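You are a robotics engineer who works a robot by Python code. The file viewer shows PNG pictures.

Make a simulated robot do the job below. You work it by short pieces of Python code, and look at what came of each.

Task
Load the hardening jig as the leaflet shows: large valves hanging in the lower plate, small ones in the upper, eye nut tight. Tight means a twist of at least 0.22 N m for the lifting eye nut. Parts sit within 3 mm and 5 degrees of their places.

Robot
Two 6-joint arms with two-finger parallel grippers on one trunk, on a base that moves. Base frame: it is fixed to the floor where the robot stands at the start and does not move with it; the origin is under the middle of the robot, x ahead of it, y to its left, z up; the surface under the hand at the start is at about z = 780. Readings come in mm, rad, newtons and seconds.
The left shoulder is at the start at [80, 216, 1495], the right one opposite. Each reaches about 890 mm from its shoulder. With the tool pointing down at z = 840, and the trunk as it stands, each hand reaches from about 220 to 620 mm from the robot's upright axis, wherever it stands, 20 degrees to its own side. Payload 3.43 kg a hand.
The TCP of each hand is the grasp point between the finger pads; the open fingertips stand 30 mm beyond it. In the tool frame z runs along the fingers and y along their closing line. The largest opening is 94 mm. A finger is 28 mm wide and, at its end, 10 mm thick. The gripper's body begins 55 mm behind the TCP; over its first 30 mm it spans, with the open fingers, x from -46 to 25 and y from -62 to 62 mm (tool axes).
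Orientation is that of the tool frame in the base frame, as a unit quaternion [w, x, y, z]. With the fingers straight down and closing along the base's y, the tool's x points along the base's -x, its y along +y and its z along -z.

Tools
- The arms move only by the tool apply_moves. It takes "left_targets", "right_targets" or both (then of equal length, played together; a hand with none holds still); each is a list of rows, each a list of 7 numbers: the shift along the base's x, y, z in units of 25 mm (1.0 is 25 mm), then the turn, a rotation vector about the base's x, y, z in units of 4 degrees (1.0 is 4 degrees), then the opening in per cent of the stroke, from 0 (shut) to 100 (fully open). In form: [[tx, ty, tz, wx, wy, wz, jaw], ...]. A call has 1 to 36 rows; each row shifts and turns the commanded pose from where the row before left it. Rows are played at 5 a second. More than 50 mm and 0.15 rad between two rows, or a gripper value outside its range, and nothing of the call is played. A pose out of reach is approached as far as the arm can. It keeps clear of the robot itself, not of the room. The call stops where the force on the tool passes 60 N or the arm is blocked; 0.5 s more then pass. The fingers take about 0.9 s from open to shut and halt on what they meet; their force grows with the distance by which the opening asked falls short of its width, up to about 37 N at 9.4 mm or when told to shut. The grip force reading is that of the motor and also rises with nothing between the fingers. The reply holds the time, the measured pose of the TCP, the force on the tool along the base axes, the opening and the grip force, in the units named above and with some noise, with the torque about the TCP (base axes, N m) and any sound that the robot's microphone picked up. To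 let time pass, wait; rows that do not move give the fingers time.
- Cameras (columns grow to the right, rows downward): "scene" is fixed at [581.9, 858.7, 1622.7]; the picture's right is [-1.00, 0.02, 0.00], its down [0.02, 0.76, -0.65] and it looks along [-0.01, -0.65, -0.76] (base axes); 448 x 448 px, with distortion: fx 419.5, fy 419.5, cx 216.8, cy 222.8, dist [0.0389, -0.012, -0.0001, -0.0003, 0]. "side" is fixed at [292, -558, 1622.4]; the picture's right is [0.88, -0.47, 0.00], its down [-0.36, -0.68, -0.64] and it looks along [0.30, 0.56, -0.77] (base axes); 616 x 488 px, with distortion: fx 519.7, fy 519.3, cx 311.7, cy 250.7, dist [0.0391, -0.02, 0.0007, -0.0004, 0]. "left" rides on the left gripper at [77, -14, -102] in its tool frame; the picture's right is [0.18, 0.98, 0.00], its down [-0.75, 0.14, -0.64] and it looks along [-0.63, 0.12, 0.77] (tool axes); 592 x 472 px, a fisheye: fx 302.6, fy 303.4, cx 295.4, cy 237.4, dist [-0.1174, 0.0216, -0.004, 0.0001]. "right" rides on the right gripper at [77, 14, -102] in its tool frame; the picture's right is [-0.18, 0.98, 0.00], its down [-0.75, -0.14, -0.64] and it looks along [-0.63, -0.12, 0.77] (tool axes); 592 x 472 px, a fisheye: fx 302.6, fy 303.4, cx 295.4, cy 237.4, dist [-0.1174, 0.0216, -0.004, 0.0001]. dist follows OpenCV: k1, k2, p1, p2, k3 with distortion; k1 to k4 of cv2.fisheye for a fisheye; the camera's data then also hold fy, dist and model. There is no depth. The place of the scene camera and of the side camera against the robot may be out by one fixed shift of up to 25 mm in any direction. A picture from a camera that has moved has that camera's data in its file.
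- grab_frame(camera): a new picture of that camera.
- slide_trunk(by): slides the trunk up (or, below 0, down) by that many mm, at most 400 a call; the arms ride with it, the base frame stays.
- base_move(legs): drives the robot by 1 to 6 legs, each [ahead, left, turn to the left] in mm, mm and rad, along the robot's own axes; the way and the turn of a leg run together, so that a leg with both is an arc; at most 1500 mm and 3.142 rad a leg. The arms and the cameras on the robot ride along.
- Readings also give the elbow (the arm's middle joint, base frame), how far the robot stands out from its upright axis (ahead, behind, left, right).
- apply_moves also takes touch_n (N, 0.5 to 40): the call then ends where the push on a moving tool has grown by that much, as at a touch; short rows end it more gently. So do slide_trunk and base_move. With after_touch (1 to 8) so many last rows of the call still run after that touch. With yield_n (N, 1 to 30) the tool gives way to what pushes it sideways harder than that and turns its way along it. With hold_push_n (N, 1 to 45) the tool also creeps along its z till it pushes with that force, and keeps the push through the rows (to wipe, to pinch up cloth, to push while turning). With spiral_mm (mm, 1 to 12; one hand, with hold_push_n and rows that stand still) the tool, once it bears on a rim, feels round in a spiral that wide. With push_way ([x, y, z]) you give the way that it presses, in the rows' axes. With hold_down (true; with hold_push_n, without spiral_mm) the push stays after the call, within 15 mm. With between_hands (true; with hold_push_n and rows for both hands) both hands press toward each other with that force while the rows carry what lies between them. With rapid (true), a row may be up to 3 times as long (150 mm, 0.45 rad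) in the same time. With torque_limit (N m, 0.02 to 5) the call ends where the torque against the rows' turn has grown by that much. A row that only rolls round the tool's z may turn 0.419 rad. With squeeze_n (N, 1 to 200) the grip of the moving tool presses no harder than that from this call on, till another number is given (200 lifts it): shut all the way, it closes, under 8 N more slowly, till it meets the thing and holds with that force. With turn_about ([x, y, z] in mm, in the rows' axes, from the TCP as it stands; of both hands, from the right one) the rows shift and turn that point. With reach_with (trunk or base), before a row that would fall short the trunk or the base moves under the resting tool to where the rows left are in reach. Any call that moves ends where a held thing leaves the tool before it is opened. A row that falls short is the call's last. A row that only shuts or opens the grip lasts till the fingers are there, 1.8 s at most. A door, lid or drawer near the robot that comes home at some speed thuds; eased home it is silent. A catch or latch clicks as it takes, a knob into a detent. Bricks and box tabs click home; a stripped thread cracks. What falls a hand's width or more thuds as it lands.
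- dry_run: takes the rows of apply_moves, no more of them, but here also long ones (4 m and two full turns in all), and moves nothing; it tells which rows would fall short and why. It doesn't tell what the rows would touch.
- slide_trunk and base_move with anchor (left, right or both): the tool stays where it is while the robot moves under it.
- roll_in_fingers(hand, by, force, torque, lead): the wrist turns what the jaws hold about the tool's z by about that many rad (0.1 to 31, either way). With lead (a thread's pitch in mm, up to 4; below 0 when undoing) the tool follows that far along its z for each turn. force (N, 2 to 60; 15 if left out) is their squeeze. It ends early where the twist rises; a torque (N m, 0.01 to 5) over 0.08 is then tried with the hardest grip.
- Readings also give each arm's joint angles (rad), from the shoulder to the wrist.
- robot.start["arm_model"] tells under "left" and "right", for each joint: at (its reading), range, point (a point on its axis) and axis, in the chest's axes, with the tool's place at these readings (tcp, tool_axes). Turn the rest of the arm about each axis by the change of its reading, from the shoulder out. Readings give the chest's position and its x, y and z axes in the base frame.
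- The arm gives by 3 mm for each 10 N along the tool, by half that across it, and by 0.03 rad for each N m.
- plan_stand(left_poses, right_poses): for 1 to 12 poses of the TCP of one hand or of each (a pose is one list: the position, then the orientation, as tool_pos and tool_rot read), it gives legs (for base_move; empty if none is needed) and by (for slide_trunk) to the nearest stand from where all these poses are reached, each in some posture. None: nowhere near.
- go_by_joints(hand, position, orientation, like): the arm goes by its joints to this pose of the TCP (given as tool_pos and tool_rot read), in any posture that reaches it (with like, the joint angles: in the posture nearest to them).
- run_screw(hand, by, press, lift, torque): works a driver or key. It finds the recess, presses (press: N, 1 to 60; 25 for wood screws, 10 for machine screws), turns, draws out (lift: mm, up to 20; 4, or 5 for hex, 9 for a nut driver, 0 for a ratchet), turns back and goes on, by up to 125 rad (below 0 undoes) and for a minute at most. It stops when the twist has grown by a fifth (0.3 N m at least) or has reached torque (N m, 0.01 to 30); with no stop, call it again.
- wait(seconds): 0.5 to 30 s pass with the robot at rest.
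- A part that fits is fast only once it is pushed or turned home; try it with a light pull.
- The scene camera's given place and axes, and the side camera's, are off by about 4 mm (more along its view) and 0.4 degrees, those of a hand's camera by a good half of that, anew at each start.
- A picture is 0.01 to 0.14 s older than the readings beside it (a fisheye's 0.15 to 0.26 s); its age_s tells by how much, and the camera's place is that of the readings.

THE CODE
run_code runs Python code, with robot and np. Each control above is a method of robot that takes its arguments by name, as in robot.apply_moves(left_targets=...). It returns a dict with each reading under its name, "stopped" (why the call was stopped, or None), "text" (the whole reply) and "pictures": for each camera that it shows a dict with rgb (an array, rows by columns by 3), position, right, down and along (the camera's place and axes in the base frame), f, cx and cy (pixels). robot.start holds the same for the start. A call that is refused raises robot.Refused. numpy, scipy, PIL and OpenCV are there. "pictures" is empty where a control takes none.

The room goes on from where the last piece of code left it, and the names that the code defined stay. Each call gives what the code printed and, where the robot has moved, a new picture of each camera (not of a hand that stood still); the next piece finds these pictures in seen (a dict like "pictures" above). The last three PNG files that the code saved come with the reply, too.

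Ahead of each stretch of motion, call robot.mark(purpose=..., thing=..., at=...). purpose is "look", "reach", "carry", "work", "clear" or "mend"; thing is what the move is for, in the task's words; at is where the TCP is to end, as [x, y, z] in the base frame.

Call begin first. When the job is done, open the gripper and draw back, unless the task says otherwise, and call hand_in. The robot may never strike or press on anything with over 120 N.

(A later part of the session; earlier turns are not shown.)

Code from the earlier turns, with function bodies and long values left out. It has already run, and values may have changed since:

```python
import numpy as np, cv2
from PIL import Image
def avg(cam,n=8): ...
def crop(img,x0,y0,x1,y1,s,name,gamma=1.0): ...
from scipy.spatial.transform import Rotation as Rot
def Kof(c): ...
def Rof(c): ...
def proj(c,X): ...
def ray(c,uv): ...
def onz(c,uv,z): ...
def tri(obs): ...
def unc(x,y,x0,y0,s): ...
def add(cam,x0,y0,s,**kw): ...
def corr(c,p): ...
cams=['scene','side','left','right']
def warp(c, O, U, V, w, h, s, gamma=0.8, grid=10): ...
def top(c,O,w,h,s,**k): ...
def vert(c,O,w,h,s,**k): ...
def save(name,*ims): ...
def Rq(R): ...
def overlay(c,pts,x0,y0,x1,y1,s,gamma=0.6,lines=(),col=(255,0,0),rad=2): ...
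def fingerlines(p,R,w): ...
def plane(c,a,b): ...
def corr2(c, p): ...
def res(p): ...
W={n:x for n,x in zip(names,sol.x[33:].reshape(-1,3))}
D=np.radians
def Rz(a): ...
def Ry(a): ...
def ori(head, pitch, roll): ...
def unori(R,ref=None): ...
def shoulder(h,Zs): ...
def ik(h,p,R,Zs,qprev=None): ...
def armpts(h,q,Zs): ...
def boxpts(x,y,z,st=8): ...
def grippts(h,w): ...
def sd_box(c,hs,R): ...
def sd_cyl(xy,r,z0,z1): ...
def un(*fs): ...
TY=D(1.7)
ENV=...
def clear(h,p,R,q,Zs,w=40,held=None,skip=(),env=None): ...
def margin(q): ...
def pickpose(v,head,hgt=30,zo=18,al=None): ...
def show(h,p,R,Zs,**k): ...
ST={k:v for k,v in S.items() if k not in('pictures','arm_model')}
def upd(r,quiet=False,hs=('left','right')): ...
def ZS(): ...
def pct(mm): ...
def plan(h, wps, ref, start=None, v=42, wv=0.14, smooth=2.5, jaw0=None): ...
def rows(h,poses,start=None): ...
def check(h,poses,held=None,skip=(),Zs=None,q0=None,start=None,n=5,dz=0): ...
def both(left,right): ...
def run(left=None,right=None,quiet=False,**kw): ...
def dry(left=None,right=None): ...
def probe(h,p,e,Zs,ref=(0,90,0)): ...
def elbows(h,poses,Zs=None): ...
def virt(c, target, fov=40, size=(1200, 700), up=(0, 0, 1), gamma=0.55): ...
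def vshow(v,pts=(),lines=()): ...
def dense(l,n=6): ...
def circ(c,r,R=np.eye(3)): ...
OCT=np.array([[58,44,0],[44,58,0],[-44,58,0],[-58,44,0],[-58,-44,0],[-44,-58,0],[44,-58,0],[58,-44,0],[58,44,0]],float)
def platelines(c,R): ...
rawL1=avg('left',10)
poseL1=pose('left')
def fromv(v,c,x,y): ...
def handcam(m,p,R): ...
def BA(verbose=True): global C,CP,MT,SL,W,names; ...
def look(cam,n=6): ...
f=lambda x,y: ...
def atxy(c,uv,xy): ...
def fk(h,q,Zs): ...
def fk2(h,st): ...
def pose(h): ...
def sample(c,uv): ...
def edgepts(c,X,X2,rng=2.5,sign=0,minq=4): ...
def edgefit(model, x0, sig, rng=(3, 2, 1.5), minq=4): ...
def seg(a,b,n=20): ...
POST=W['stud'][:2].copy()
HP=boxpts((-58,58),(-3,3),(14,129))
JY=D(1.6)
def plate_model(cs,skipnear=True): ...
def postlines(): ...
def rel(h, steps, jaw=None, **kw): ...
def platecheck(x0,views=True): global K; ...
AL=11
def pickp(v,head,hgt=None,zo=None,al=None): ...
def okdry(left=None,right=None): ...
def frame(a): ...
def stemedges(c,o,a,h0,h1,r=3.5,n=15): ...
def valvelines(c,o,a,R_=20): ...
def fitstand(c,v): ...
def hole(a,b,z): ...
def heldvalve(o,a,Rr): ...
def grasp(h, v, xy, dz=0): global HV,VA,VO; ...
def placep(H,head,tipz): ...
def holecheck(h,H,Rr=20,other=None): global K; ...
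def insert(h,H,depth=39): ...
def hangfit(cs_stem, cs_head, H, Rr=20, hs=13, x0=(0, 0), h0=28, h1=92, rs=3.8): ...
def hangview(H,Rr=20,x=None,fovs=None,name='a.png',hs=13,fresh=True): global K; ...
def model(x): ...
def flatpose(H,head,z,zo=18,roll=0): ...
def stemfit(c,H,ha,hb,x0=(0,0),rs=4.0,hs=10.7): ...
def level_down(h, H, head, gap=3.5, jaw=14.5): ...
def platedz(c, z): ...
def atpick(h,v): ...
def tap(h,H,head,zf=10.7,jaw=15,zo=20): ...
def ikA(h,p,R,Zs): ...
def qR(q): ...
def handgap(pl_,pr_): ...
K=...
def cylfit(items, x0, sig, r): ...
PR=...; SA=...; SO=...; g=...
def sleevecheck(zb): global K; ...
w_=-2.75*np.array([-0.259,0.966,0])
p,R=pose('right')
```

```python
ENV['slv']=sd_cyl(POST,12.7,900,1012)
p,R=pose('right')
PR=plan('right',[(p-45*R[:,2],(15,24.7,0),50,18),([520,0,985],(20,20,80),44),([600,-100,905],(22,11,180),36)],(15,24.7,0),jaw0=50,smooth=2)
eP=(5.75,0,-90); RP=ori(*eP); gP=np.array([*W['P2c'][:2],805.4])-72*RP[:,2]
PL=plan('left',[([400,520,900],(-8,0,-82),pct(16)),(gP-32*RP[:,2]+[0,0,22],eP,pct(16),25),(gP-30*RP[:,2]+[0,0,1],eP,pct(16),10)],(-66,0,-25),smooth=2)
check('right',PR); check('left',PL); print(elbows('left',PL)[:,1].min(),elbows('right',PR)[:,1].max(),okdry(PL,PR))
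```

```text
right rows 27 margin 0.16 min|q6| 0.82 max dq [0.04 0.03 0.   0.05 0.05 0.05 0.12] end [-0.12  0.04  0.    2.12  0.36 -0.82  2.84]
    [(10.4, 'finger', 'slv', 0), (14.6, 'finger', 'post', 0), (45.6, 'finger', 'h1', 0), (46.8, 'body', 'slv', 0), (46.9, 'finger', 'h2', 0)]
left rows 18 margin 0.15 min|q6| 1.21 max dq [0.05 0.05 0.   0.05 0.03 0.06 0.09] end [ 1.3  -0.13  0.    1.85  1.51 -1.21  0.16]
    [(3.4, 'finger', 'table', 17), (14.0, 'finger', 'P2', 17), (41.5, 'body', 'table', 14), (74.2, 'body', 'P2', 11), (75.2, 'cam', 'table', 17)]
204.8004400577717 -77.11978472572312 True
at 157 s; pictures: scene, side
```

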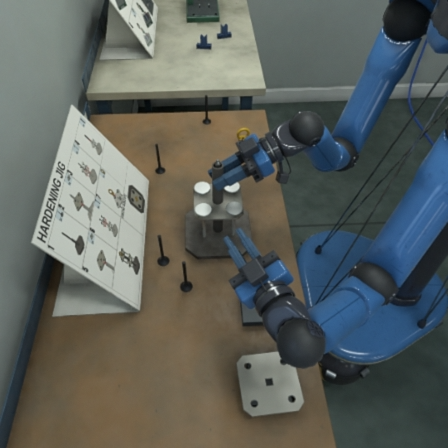

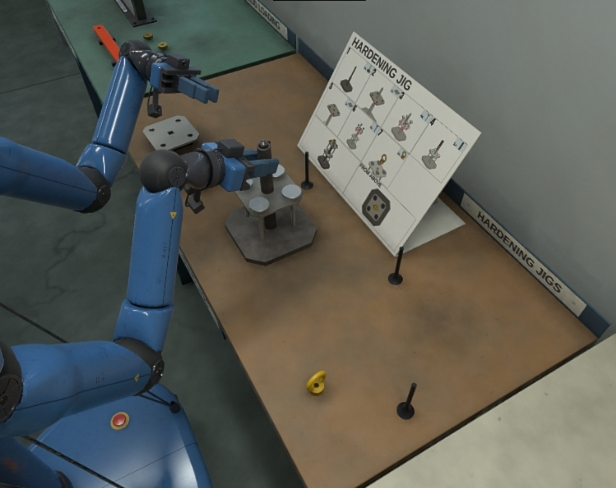

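```python
robot.mark(purpose='clear',thing='spacer sleeve',at=[600,-100,905])
r=rel('right',[[0,0,0]],jaw=50)
robot.mark(purpose='reach',thing='upper plate',at=gP.round(1).tolist())
r=run(PL,PR)
cl=look('left'); 
def pmodel(c,o0,yaw):
    def model(x):
        o=np.array(o0)+x[:3]; Rp=Rz(D(yaw)); out=[]
        for i in range(8):
            a,b=OCT[i]*57.5/58,OCT[i+1]*57.5/58; X,X2=seg(a+(b-a)*.1,b-(b-a)*.1,20 if i%2 else 6)
            nrm=Rp@(a+b); near=nrm@(c['position']-o-Rp@a)>0; dz=np.array([0,0,-5.6]) if near else 0
            out.append((c,o+(X+dz)@Rp.T,o+(X2+dz)@Rp.T,0))
        for i in (5,6,7):
            a=OCT[i]*57.5/58; X,X2=seg(a-[0,0,1],a-[0,0,5],6); out.append((c,o+X@Rp.T,o+X2@Rp.T,0))
        return out
    return model
print('P1 ref',edgefit(pmodel(dict(handcam(MT['left'],*poseL1),flt=rawL1['flt']),W['P1c'],-1.35),[0,0,0],[2,2,2],rng=(3.5,2,1.5),minq=2)[:2])
d,err,n=edgefit(pmodel(cl,W['P2c'],5.75),[0,0,0],[2,2,2],rng=(3.5,2,1.5),minq=2); print(d,err)
v=virt(cl,W['P2c']+[-32,-24,-10],fov=50,size=(1400,700),gamma=0.45)
blk=[np.array([*W['P2c'][:2],780])+dense([[-40,40,0],[-40,-40,0],[40,-40,0],[-40,-40,0],[-40,-40,20]])@Rz(TY).T]
save('a.png',vshow(v,lines=platelines(W['P2c'],Rz(D(5.75)))+[platelines(W['P2c']-[0,0,5.7],Rz(D(5.75)))[0]]+blk))
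K={c:look(c,6) for c in ('scene','side','right')}
save('b.png',*[vert(K[c],[*POST,960],120,160,4,gamma=.7) for c in K])
```

```text
t 158.2 stopped: None chest [0.1, 0.8, 1160.0] base [-1.5, 0.5, -0.003]
  right [544.45 143.92 980.88] [15.14 24.63 -0.07] F [-0.3, -0.2, -0.2] T [0.01, 0.01, -0.01] w 47.3 0.1 q [-0.83  0.44  0.    2.   -0.52 -1.39  0.36]
t 164.2 stopped: None chest [0.0, 0.7, 1160.0] base [-1.5, 0.5, -0.003]
  left [365.79 534.58 806.71] [  5.75   0.16 -89.86] F [0.3, -0.2, 1.1] T [0.02, -0.02, -0.02] w 17.1 0.0 q [ 1.3  -0.13  0.    1.85  1.51 -1.21  0.16]
  right [598.95 -99.02 903.64] [  22.57   11.27 -179.98] F [1.1, 0.2, 0.0] T [-0.03, -0.01, 0.03] w 35.5 0.1 q [-0.12  0.04  0.    2.12  0.37 -0.83  2.83]
  > left joints allow a turn about the tool's z of: [3.142, -2.793]
  > right joints allow a turn about the tool's z of: [0.175, -5.76]
P1 ref (array([-1.45, -0.7 ,  0.19]), np.float64(0.212211474550928))
[-1.61  0.68  1.03] 0.23931411147316733
at 164 s; pictures: scene, right, left, side, a.png, b.png
```

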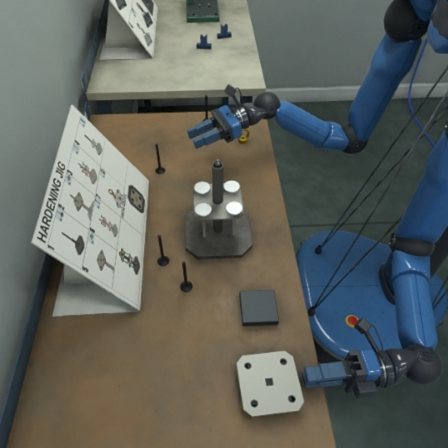

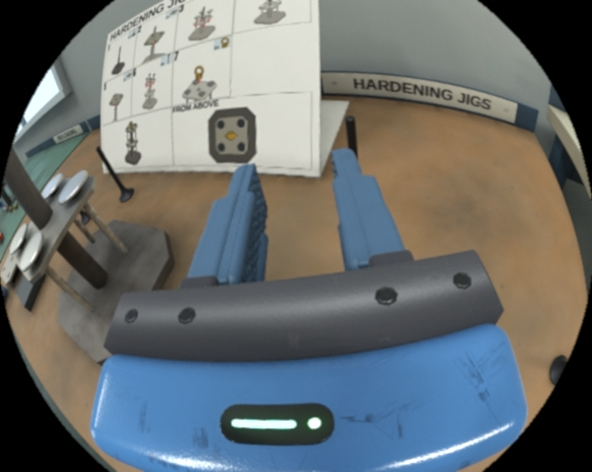

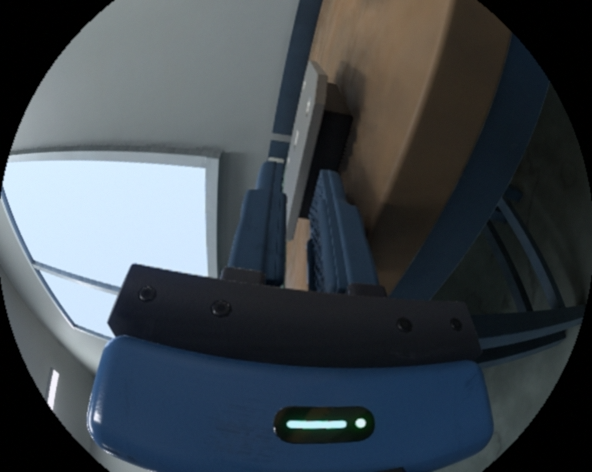

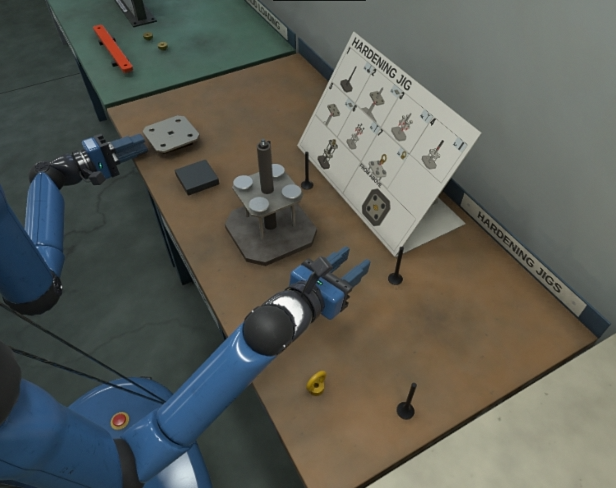

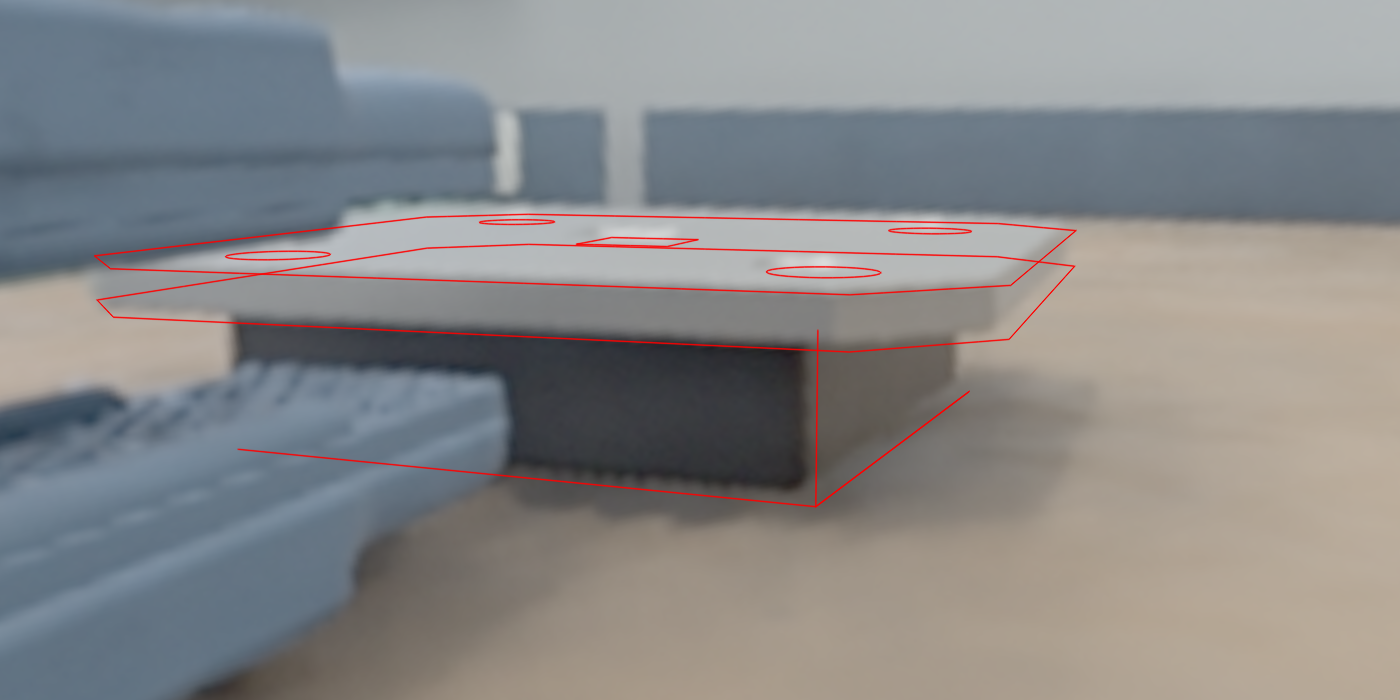

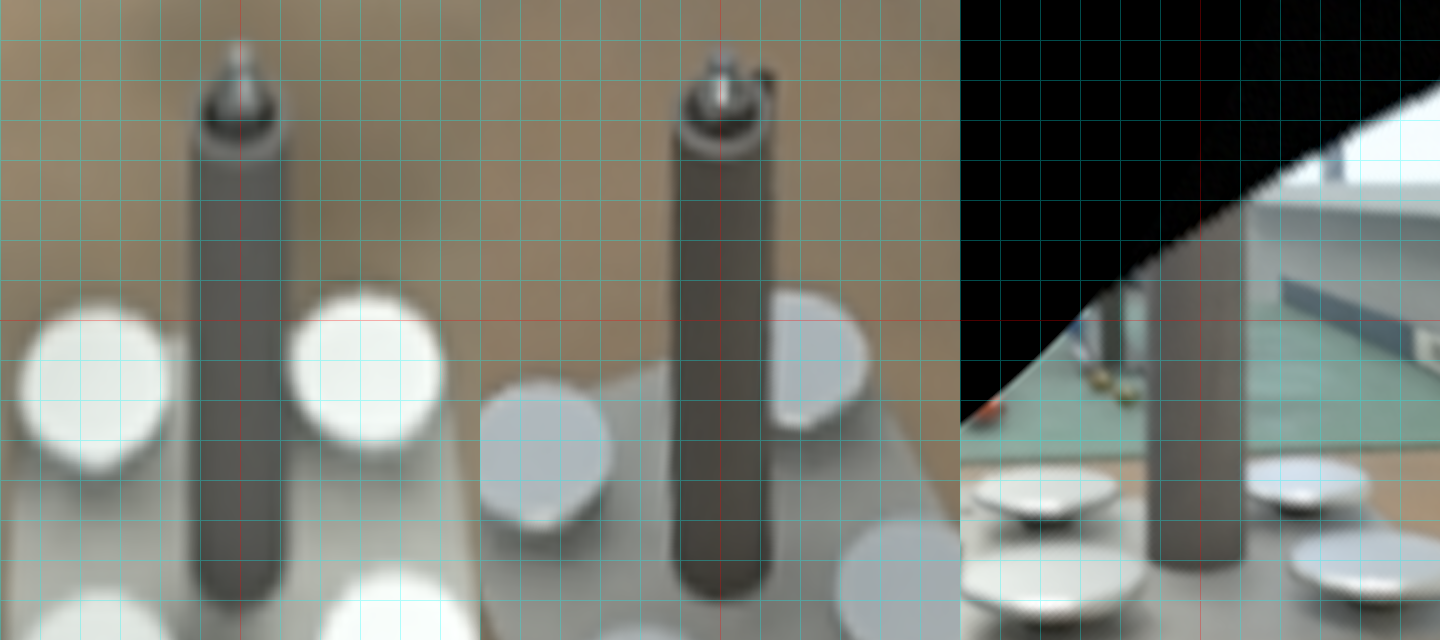

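```python
g=np.array([W['P2c'][0],W['P2c'][1]+1.2,806.2])-72*RP[:,2]
PL=plan('left',[(g,eP,pct(16),5)],eP,smooth=0.5)
r=run(PL,touch_n=4)
if not r['stopped']:
    p,R=pose('left'); dd=0.5*(g-p); 
    r=rel('left',[[dd[0],dd[1],-1.2],[0,0,-1.5],[0,0,0],[0,0,0]],jaw=[pct(16),pct(12),0,0])
    if 3<ST['left_grip_width']<8:
        robot.mark(purpose='carry',thing='upper plate',at=[486.6,145.2,1015])
        r=upd(robot.slide_trunk(by=100))
        K={c:look(c,6) for c in ('scene','side')}; p,R=pose('left')
        x,err,n=edgefit(plate_model([K['scene'],K['side']]),[*(p+R@[0,-3,72]),5.75,0,0,57.5,1.2],[3,3,3,3,1,1,0.3,0.3]); print('plate',x,err,R.T@(x[:3]-p))
```

```text
t 166.4 stopped: stopped in row 7 (left hand): the force on the tool changed by as much as was asked; the commanded pose now lies on the row's line, as far along as the tool got chest [-0.2, 0.6, 1160.0] base [-1.5, 0.5, -0.003]
  left [395.89 538.07 806.7 ] [  5.78   0.12 -89.84] F [-0.4, -0.2, 1.8] T [0.01, 0.0, 0.0] w 17.1 0.1 q [ 1.22 -0.1   0.    1.82  1.5  -1.12  0.17]
  > left joints allow a turn about the tool's z of: [3.142, -2.793]
  > stopped in row 7 (left hand): the force on the tool changed by as much as was asked; the commanded pose now lies on the row's line, as far along as the tool got
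at 166 s; pictures: scene, left, side
```

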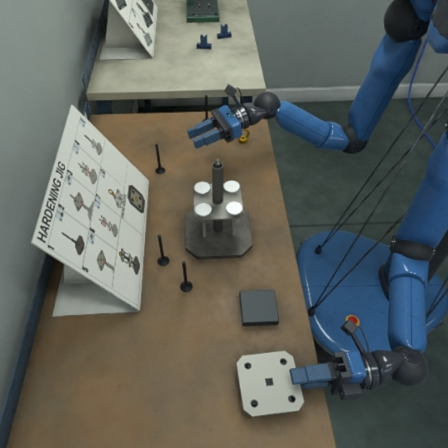

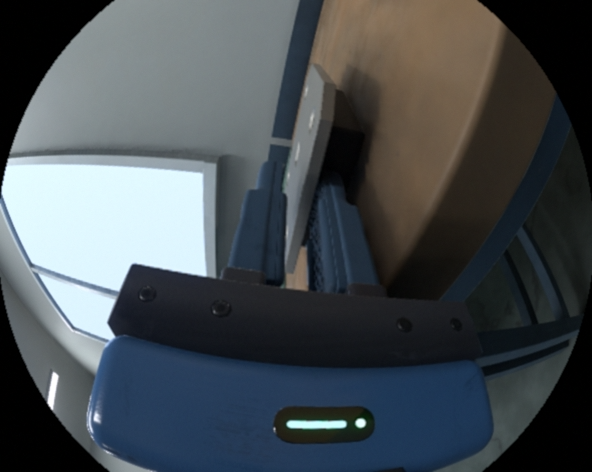

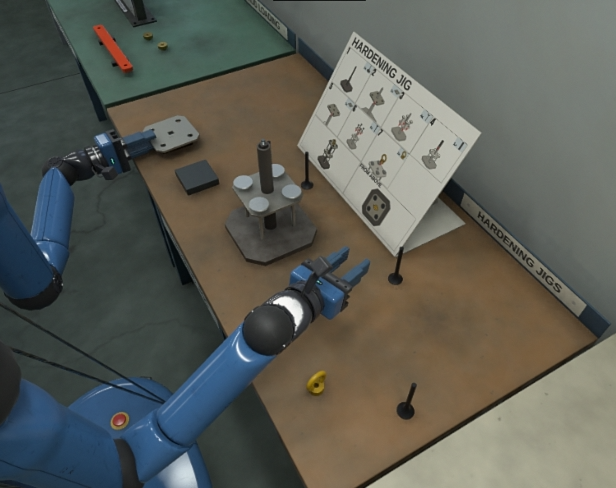

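```python
r=rel('left',[[-0.7,-0.1,-1.4],[0,0,-1.6],[0,0,0],[0,0,0]],jaw=[pct(16),pct(12),0,0])
if 3<ST['left_grip_width']<8 and not r['stopped']:
    robot.mark(purpose='carry',thing='upper plate',at=[486.6,145.2,1015])
    r=upd(robot.slide_trunk(by=100))
    K={c:look(c,6) for c in ('scene','side')}; p,R=pose('left')
    x,err,n=edgefit(plate_model([K['scene'],K['side']]),[*(p+R@[0,-3,72]),5.75,0,0,57.5,1.2],[3,3,3,3,1,1,0.3,0.3]); print('plate',x,err,R.T@(x[:3]-p))
```

```text
t 167.8 stopped: None chest [-0.1, 0.6, 1160.0] base [-1.5, 0.5, -0.003]
  left [394.9  536.49 803.44] [  5.72   0.04 -89.98] F [-0.8, -0.2, -0.3] T [-0.02, -0.01, -0.01] w 5.8 36.9 q [ 1.22 -0.1   0.    1.81  1.5  -1.12  0.15]
t 169.6 stopped: None chest [1.3, 0.2, 1260.0] base [-1.5, 0.5, -0.003]
  left [395.94 536.99 901.96] [  5.75   0.09 -90.22] F [-1.2, 0.7, -5.7] T [-0.04, 0.41, 0.01] w 5.8 36.6 q [ 1.22 -0.1   0.    1.81  1.5  -1.12  0.16]
  right [ 600.33  -98.85 1004.06] [ 22.36  11.41 179.89] F [0.2, 0.9, -0.1] T [-0.03, 0.01, 0.0] w 35.5 0.1 q [-0.12  0.04  0.    2.12  0.36 -0.83  2.83]
plate [468.3  544.17 903.83   5.76  -0.27   0.03  57.44   1.24] 0.09782406708551143 [ 0.11 -1.98 72.71]
at 170 s; pictures: scene, right, left, side
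```

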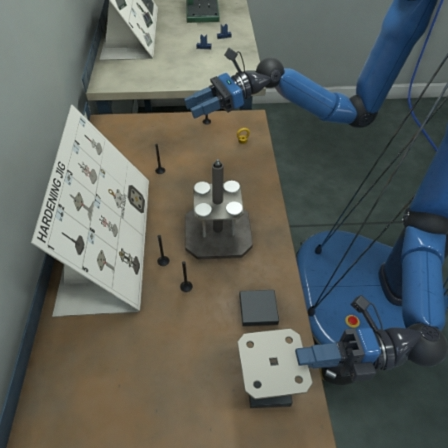

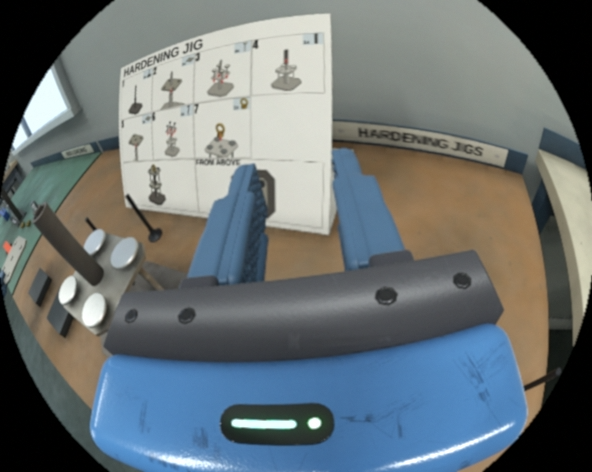

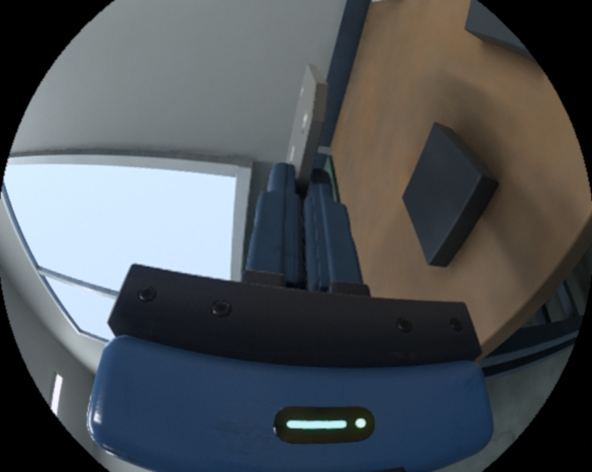

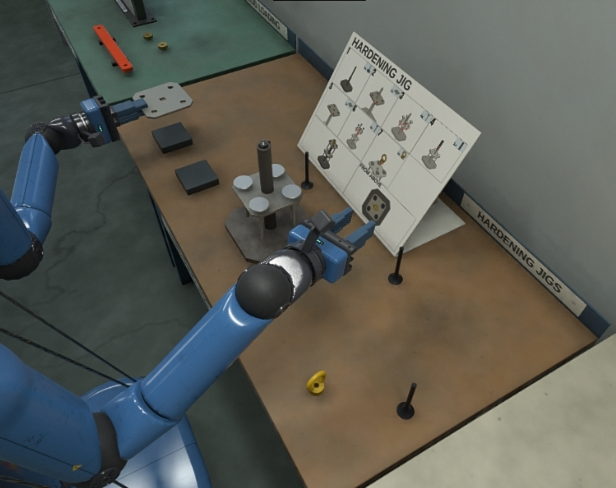

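```python
ENV['P2']=sd_box([*W['P2c'][:2],790],[41,41,10],Rz(TY))
e=(1.55,0,-90); g=np.array([558.55,147.2,1033])-72.6*ori(*e)[:,2]
PL=plan('left',[([470,460,985],(4,0,-90),0),([515,330,1043],(2,0,-90),0),(g+[2,8,10],e,0),(g,e,0,8)],eP,v=32)
check('left',PL,held=HP); ey=elbows('left',PL)[:,1].min(); print(ey)
if ey>183 and okdry(PL):
    r=run(PL); x=platecheck([558.5,147,1036])
```

```text
left rows 19 margin 0.12 min|q6| 0.57 max dq [0.14 0.04 0.   0.07 0.26 0.05 0.22] end [-0.36 -0.32  0.    2.42 -0.68 -0.65  2.15]
    [(5.0, 'held', 'post', 18), (18.0, 'held', 'slv', 18), (30.6, 'finger', 'post', 15), (30.8, 'finger', 'slv', 15), (78.0, 'body', 'table', 0)]
196.6545524669943
t 174.1 stopped: None chest [1.6, 1.5, 1260.6] base [-1.5, 0.5, -0.003]
  left [ 485.29  145.65 1034.18] [  1.74  -0.34 -90.03] F [0.1, -0.6, -6.2] T [0.01, 0.39, -0.01] w 5.8 36.5 q [-0.36 -0.32  0.    2.42 -0.69 -0.65  2.15]
  > left joints allow a turn about the tool's z of: [5.061, -0.873]
plate [ 557.21  148.09 1036.06    1.67   -0.16   -0.12   57.41    1.52] 0.09427187323590092
at 174 s; pictures: scene, left, side, b.png
```

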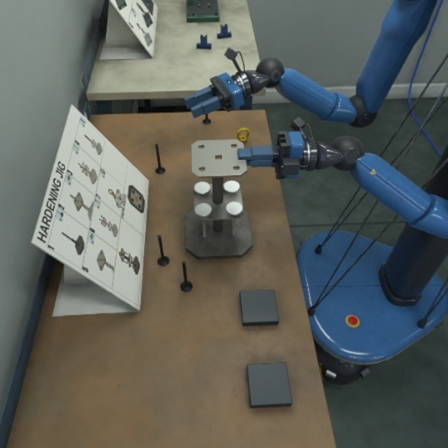

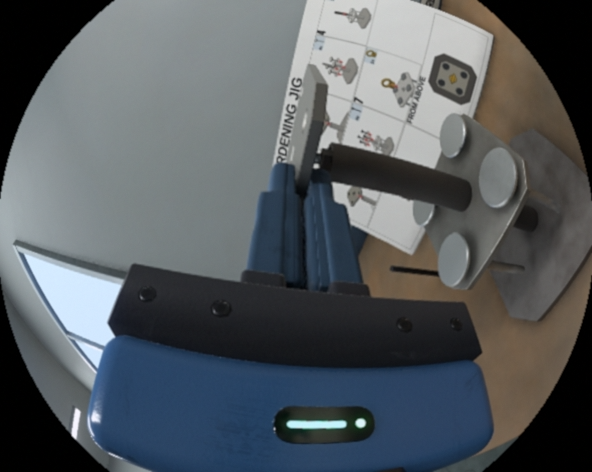

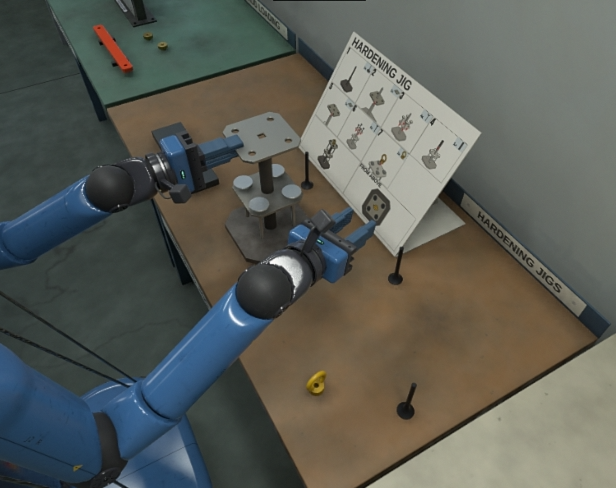

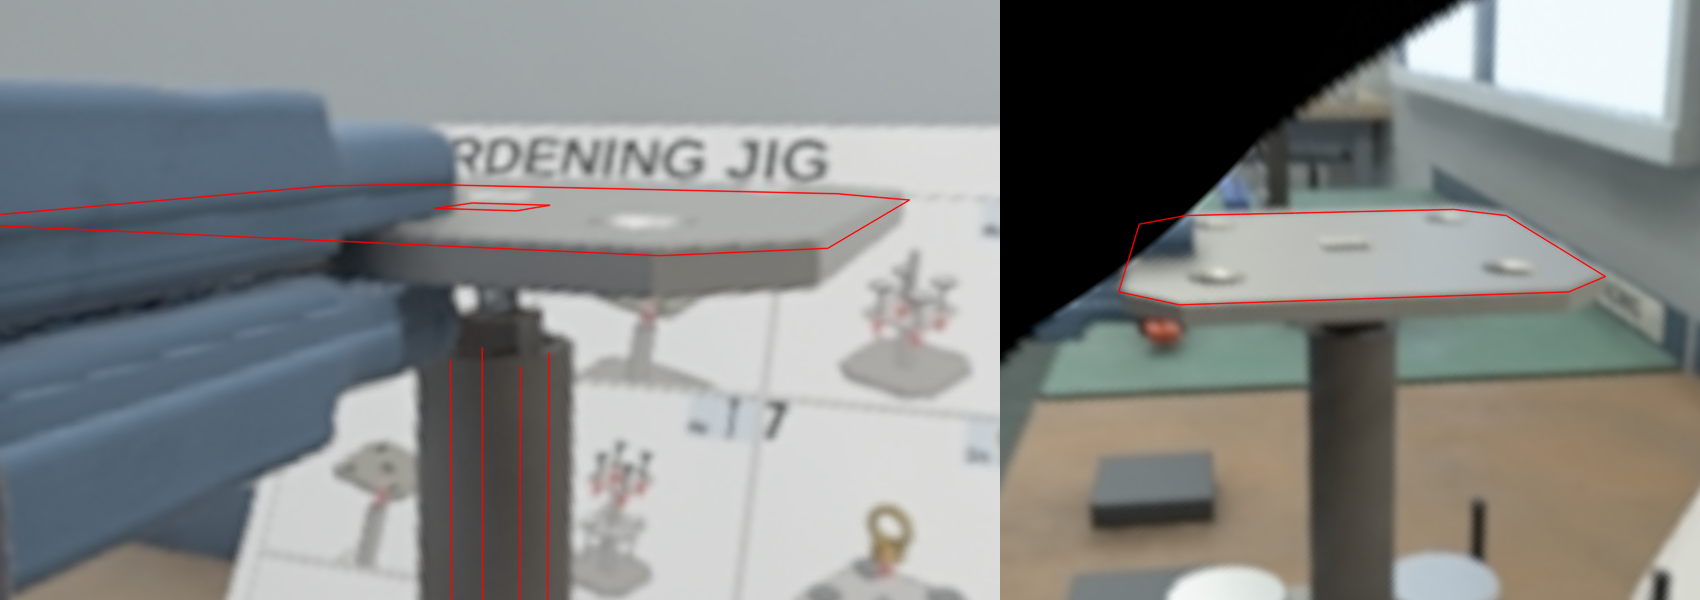

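```python
r=rel('left',[[1.35,-1.0,-4],[0,0,-5],[0,0,-3]]+[[0,0,-2]]*5,touch_n=5)
x=platecheck([558.5,147,1017])
```

```text
t 176.6 stopped: stopped in row 8 (left hand): the force on the tool changed by as much as was asked; the commanded pose now lies on the row's line, as far along as the tool got chest [0.3, -0.7, 1258.6] base [-1.5, 0.5, -0.003]
  left [ 486.81  143.45 1014.33] [  1.68  -0.88 -90.  ] F [0.8, -0.2, -1.5] T [0.0, 0.12, 0.01] w 5.8 37.0 q [-0.37 -0.34  0.    2.37 -0.78 -0.58  2.25]
  > stopped in row 8 (left hand): the force on the tool changed by as much as was asked; the commanded pose now lies on the row's line, as far along as the tool got
plate [ 558.79  148.39 1018.42    1.49   -1.14   -0.87   57.27    3.97] 0.10294787557504546
at 177 s; pictures: scene, left, side, b.png
```

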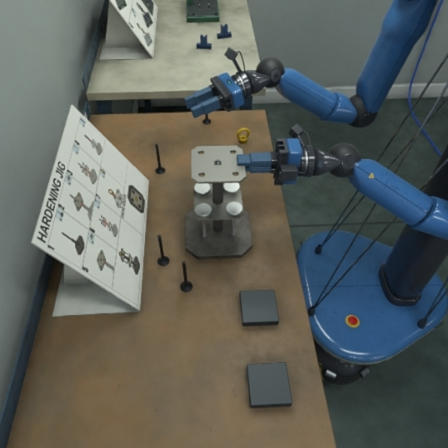

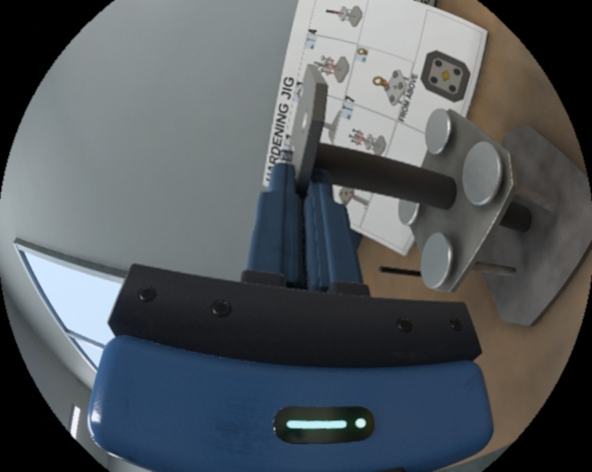

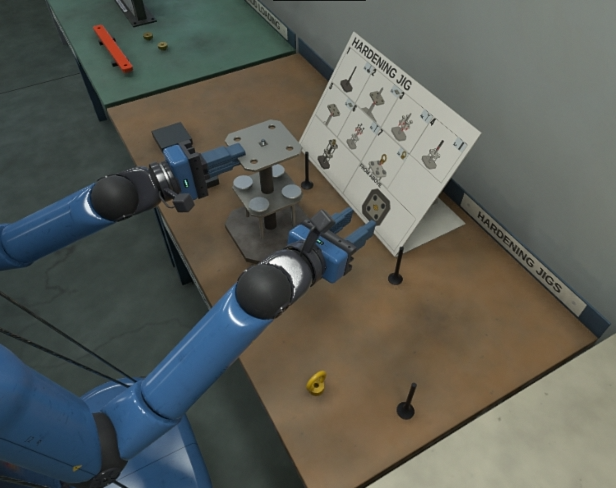

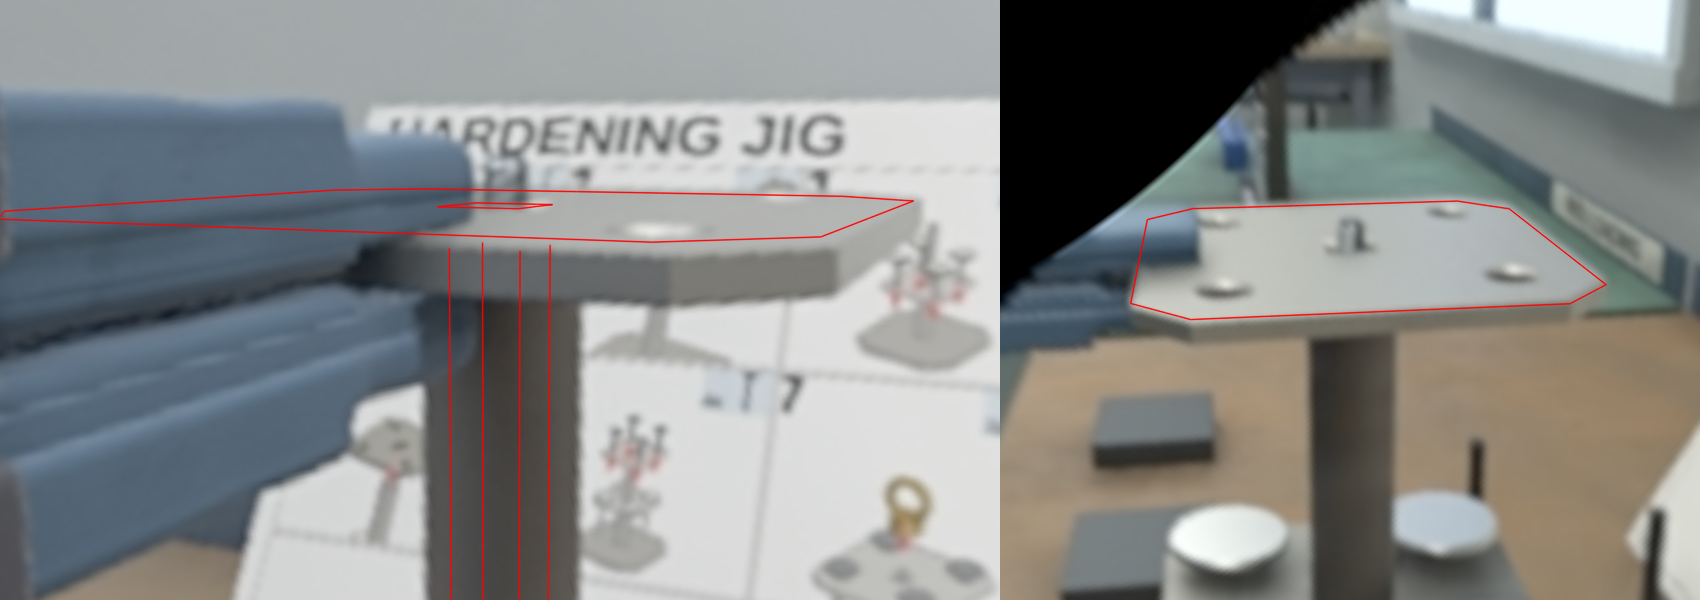

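```python
ENV['up']=sd_box([*POST,1015],[58,58,3],Rz(JY))
p,R=pose('left'); eL=(-35,AL,-180); gL=pickp('S4',-35)
PL=plan('left',[(p+[-34,-1,0],(1.5,0,-90),26,16),([475,265,1015],(-14,4,-110),30),(gL+ori(*eL)@[115,6,-50],(-34,10,-172),34),(gL+ori(*eL)@[25,0,-24],eL,34,30),(gL,eL,34,14)],(0,0,-90),jaw0=26,v=34,smooth=2)
check('left',PL); print(elbows('left',PL)[:,1].min())
eR=(14,AL,180); gR=pickp('S1',14)
PR=plan('right',[(gR+ori(*eR)@[25,0,-24],eR,34,24),(gR,eR,34,12)],(22,11,180))
check('right',PR); print(okdry(PL,PR))
```

```text
left rows 22 margin 0.10 min|q6| 0.49 max dq [0.26 0.08 0.   0.1  0.71 0.19 0.55] end [ 0.53  0.24  0.    1.27  1.39 -1.13  1.59]
    [(-3.2, 'body', 'P1', 21), (7.9, 'body', 'table', 21), (8.8, 'finger', 'up', 0), (11.0, 'finger', 'S4', 17), (20.6, 'finger', 'table', 21)]
183.95436720997887
right rows 13 margin 0.17 min|q6| 0.15 max dq [0.01 0.03 0.   0.1  0.07 0.08 0.08] end [-0.16  0.25  0.    1.26  0.57 -0.15  2.56]
    [(7.9, 'body', 'table', 12), (11.3, 'finger', 'S1', 8), (20.6, 'finger', 'table', 12), (21.7, 'arm', 'nut', 12), (35.0, 'finger', 'leaflet', 12)]
True
at 177 s; pictures: scene, side
```

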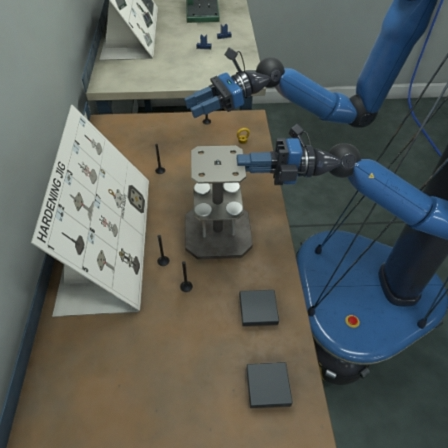

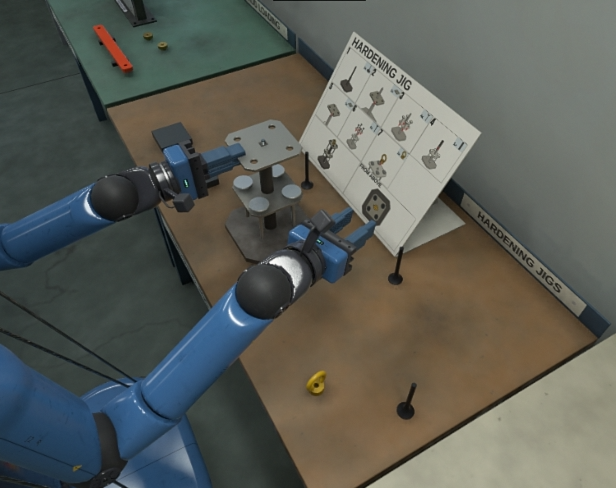

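```python
LAST={}
def check2(h,poses,held=None,skip=(),need=5,allow=(),**k):
    q=np.array(ST[h+'_joint angles']); check(h,poses,held=held,skip=skip,**k); Zs=ZS(); bad=[]
    pp,RR=pose(h)
    for i,(p,R,j) in enumerate(poses):
        dr=Rot.from_matrix(R@RR.T).as_rotvec()
        for f in (0.5,1):
            p_=pp+(p-pp)*f; R_=Rot.from_rotvec(dr*f).as_matrix()@RR; q=ik(h,p_,R_,Zs,q)
            bad+=[(d,a,b,i) for d,a,b in clear(h,p_,R_,q,Zs,w=max(j*.94,6),held=held,skip=skip)[:5] if d<need and (a,b) not in allow and i>1]
        pp,RR=p,R
    if bad: print('TOO NEAR',bad[:4])
    return not bad
p,R=pose('left'); eL=(-52,AL,-180); gL=pickp('S4',-52)
PL=plan('left',[(p+[-30,-1,0],(1.5,0,-90),26,16),([468,255,1018],(-8,6,-115),30,22),(gL+ori(*eL)@[115,6,-50],(-48,10,-172),34),(gL+ori(*eL)@[25,0,-24],eL,34,30),(gL,eL,34,14)],(0,0,-90),jaw0=26,v=32,smooth=2)
ok=check2('left',PL); print(elbows('left',PL)[:,1].min())
eR=(27,AL,180); gR=pickp('S1',27)
PR=plan('right',[(gR+ori(*eR)@[25,0,-24],eR,34,20),(gR,eR,34,12)],(22,11,180))
ok&=check2('right',PR)
if ok and okdry(PL,PR):
    robot.mark(purpose='clear',thing='upper plate',at=(p+[-30,0,0]).round(1).tolist())
    r=rel('left',[[0,0,0]],jaw=26)
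    robot.mark(purpose='reach',thing='small valves',at=gL.round(1).tolist())
    r=run(PL,PR)
    K={c:look(c,6) for c in ('scene','side')}
    x,err,n=edgefit(plate_model([K['scene'],K['side']]),[558.6,147,1017.5,1.6,0,0,57.5,1.2],[3,3,3,3,1,1,0.1,0.05]); print('plate',x,err)
    save('a.png',*[top(K[c],[558.6,147.1,1017.7],130,130,5,grid=36) for c in K])
    cl,xl=atpick('left','S4'); im=np.array(Image.open('b.png')); cr,xr=atpick('right','S1'); save('b.png',im,np.array(Image.open('b.png')))
```

```text
left rows 23 margin 0.08 min|q6| 0.51 max dq [0.16 0.09 0.   0.15 0.39 0.12 0.26] end [ 0.56  0.46  0.    0.94  1.4  -1.44  1.42]
    [(7.9, 'body', 'table', 22), (8.8, 'finger', 'up', 0), (11.3, 'finger', 'S4', 18), (16.5, 'body', 'P1', 21), (20.6, 'finger', 'table', 22)]
185.7120821510629
right rows 15 margin 0.18 min|q6| 0.43 max dq [0.01 0.03 0.   0.09 0.1  0.04 0.11] end [-0.05  0.29  0.    1.2   1.28 -0.43  1.8 ]
    [(-5.2, 'arm', 'nut', 14), (7.9, 'body', 'table', 14), (10.3, 'finger', 'S1', 10), (20.6, 'finger', 'table', 14), (39.8, 'finger', 'leaflet', 14)]
TOO NEAR [(2.7, 'arm', 'nut', 12), (-0.3, 'arm', 'nut', 12), (-2.1, 'arm', 'nut', 13), (-3.9, 'arm', 'nut', 13)]
at 177 s; pictures: none, as the robot has not moved
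```

```python
for hd in (15,17,19,55,62):
    eR=(hd,AL,180); gR=pickp('S1',hd)
    PR=plan('right',[(gR+ori(*eR)@[25,0,-24],eR,34,20),(gR,eR,34,12)],(22,11,180)); check('right',PR)
```

```text
right rows 15 margin 0.17 min|q6| 0.17 max dq [0.   0.02 0.   0.08 0.08 0.06 0.09] end [-0.15  0.25  0.    1.26  0.7  -0.17  2.42]
    [(7.9, 'body', 'table', 14), (11.3, 'finger', 'S1', 10), (18.9, 'arm', 'nut', 14), (20.6, 'finger', 'table', 14), (35.4, 'finger', 'leaflet', 14)]
right rows 15 margin 0.17 min|q6| 0.20 max dq [0.   0.03 0.   0.08 0.09 0.06 0.1 ] end [-0.14  0.25  0.    1.25  0.9  -0.2   2.22]
    [(7.9, 'body', 'table', 14), (11.1, 'finger', 'S1', 10), (13.5, 'arm', 'nut', 14), (20.6, 'finger', 'table', 14), (36.0, 'finger', 'leaflet', 14)]
right rows 15 margin 0.17 min|q6| 0.24 max dq [0.   0.03 0.   0.08 0.09 0.05 0.09] end [-0.12  0.26  0.    1.25  1.03 -0.24  2.08]
    [(7.9, 'body', 'table', 14), (8.5, 'arm', 'nut', 14), (10.9, 'finger', 'S1', 10), (20.6, 'finger', 'table', 14), (36.8, 'finger', 'leaflet', 14)]
right rows 15 margin 0.20 min|q6| 0.81 max dq [0.04 0.07 0.   0.16 0.14 0.05 0.14] end [ 0.1   0.56  0.    0.77  1.49 -1.04  1.4 ]
    [(6.7, 'finger', 'S1', 9), (7.4, 'arm', 'S2', 10), (7.9, 'body', 'table', 14), (17.8, 'arm', 'nut', 14), (20.6, 'finger', 'table', 14)]
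right rows 15 margin 0.20 min|q6| 0.82 max dq [0.04 0.09 0.   0.19 0.16 0.06 0.16] end [ 0.13  0.71  0.    0.5   1.51 -1.17  1.25]
    [(-3.2, 'arm', 'S2', 10), (5.1, 'finger', 'S1', 9), (7.9, 'body', 'table', 14), (20.6, 'finger', 'table', 14), (40.2, 'arm', 'table', 14)]
at 177 s; pictures: none, as the robot has not moved
```

```python
eR=(16,AL,180); gR=pickp('S1',16)
PR=plan('right',[(gR+ori(*eR)@[25,0,-24],eR,34,20),(gR,eR,34,12)],(22,11,180))
if check2('right',PR) and okdry(PL,PR):
    robot.mark(purpose='clear',thing='upper plate',at=(p+[-30,0,0]).round(1).tolist())
    r=rel('left',[[0,0,0]],jaw=26)
    robot.mark(purpose='reach',thing='small valves',at=gL.round(1).tolist())
    r=run(PL,PR)
    K={c:look(c,6) for c in ('scene','side')}
    x,err,n=edgefit(plate_model([K['scene'],K['side']]),[558.6,147,1017.5,1.6,0,0,57.5,1.2],[3,3,3,3,1,1,0.1,0.05]); print('plate',x,err)
    save('a.png',*[top(K[c],[558.6,147.1,1017.7],130,130,5,grid=36) for c in K])
    cl,xl=atpick('left','S4'); im=np.array(Image.open('b.png')); cr,xr=atpick('right','S1'); save('b.png',im,np.array(Image.open('b.png')))
```

```text
right rows 15 margin 0.17 min|q6| 0.18 max dq [0.   0.03 0.   0.08 0.09 0.06 0.09] end [-0.14  0.25  0.    1.25  0.81 -0.18  2.31]
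    [(7.9, 'body', 'table', 14), (11.2, 'finger', 'S1', 10), (16.2, 'arm', 'nut', 14), (20.6, 'finger', 'table', 14), (35.7, 'finger', 'leaflet', 14)]
t 178.7 stopped: None chest [0.2, -0.8, 1258.6] base [-1.5, 0.5, -0.003]
  left [ 486.77  142.89 1012.8 ] [  1.74  -0.12 -90.  ] F [-0.6, -0.3, -0.1] T [0.0, -0.02, 0.02] w 25.0 0.1 q [-0.37 -0.34  0.    2.37 -0.76 -0.6   2.24]
t 183.8 stopped: None chest [0.3, -0.7, 1258.6] base [-1.5, 0.5, -0.003]
  left [626.74 323.66 821.15] [ -51.7    10.77 -179.95] F [0.4, 0.2, -0.4] T [0.02, 0.03, 0.01] w 31.2 0.0 q [ 0.56  0.45  0.    0.95  1.4  -1.44  1.42]
  right [710.16 -97.75 819.71] [  16.14   11.04 -179.89] F [1.2, 0.3, 0.1] T [0.03, -0.03, 0.01] w 32.5 0.0 q [-0.14  0.25  0.    1.25  0.83 -0.18  2.3 ]
  > left joints allow a turn about the tool's z of: [4.363, -1.571]
  > right joints allow a turn about the tool's z of: [0.698, -5.411]
plate [ 559.02  148.22 1018.22    1.47   -1.35    0.22   57.65    3.63] 0.0983004503280732
[635.92 311.52   3.71] 0.1276622804959174 [15, 15] [636.13 310.95 781.06] [-1.24  0.32 15.72]
[724.05 -91.49   3.5 ] 0.0006357633500653039 [1, 0] [724.52 -92.58 780.96] [ 0.22 -2.15 15.32]
at 184 s; pictures: scene, right, left, side, a.png, b.png
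```

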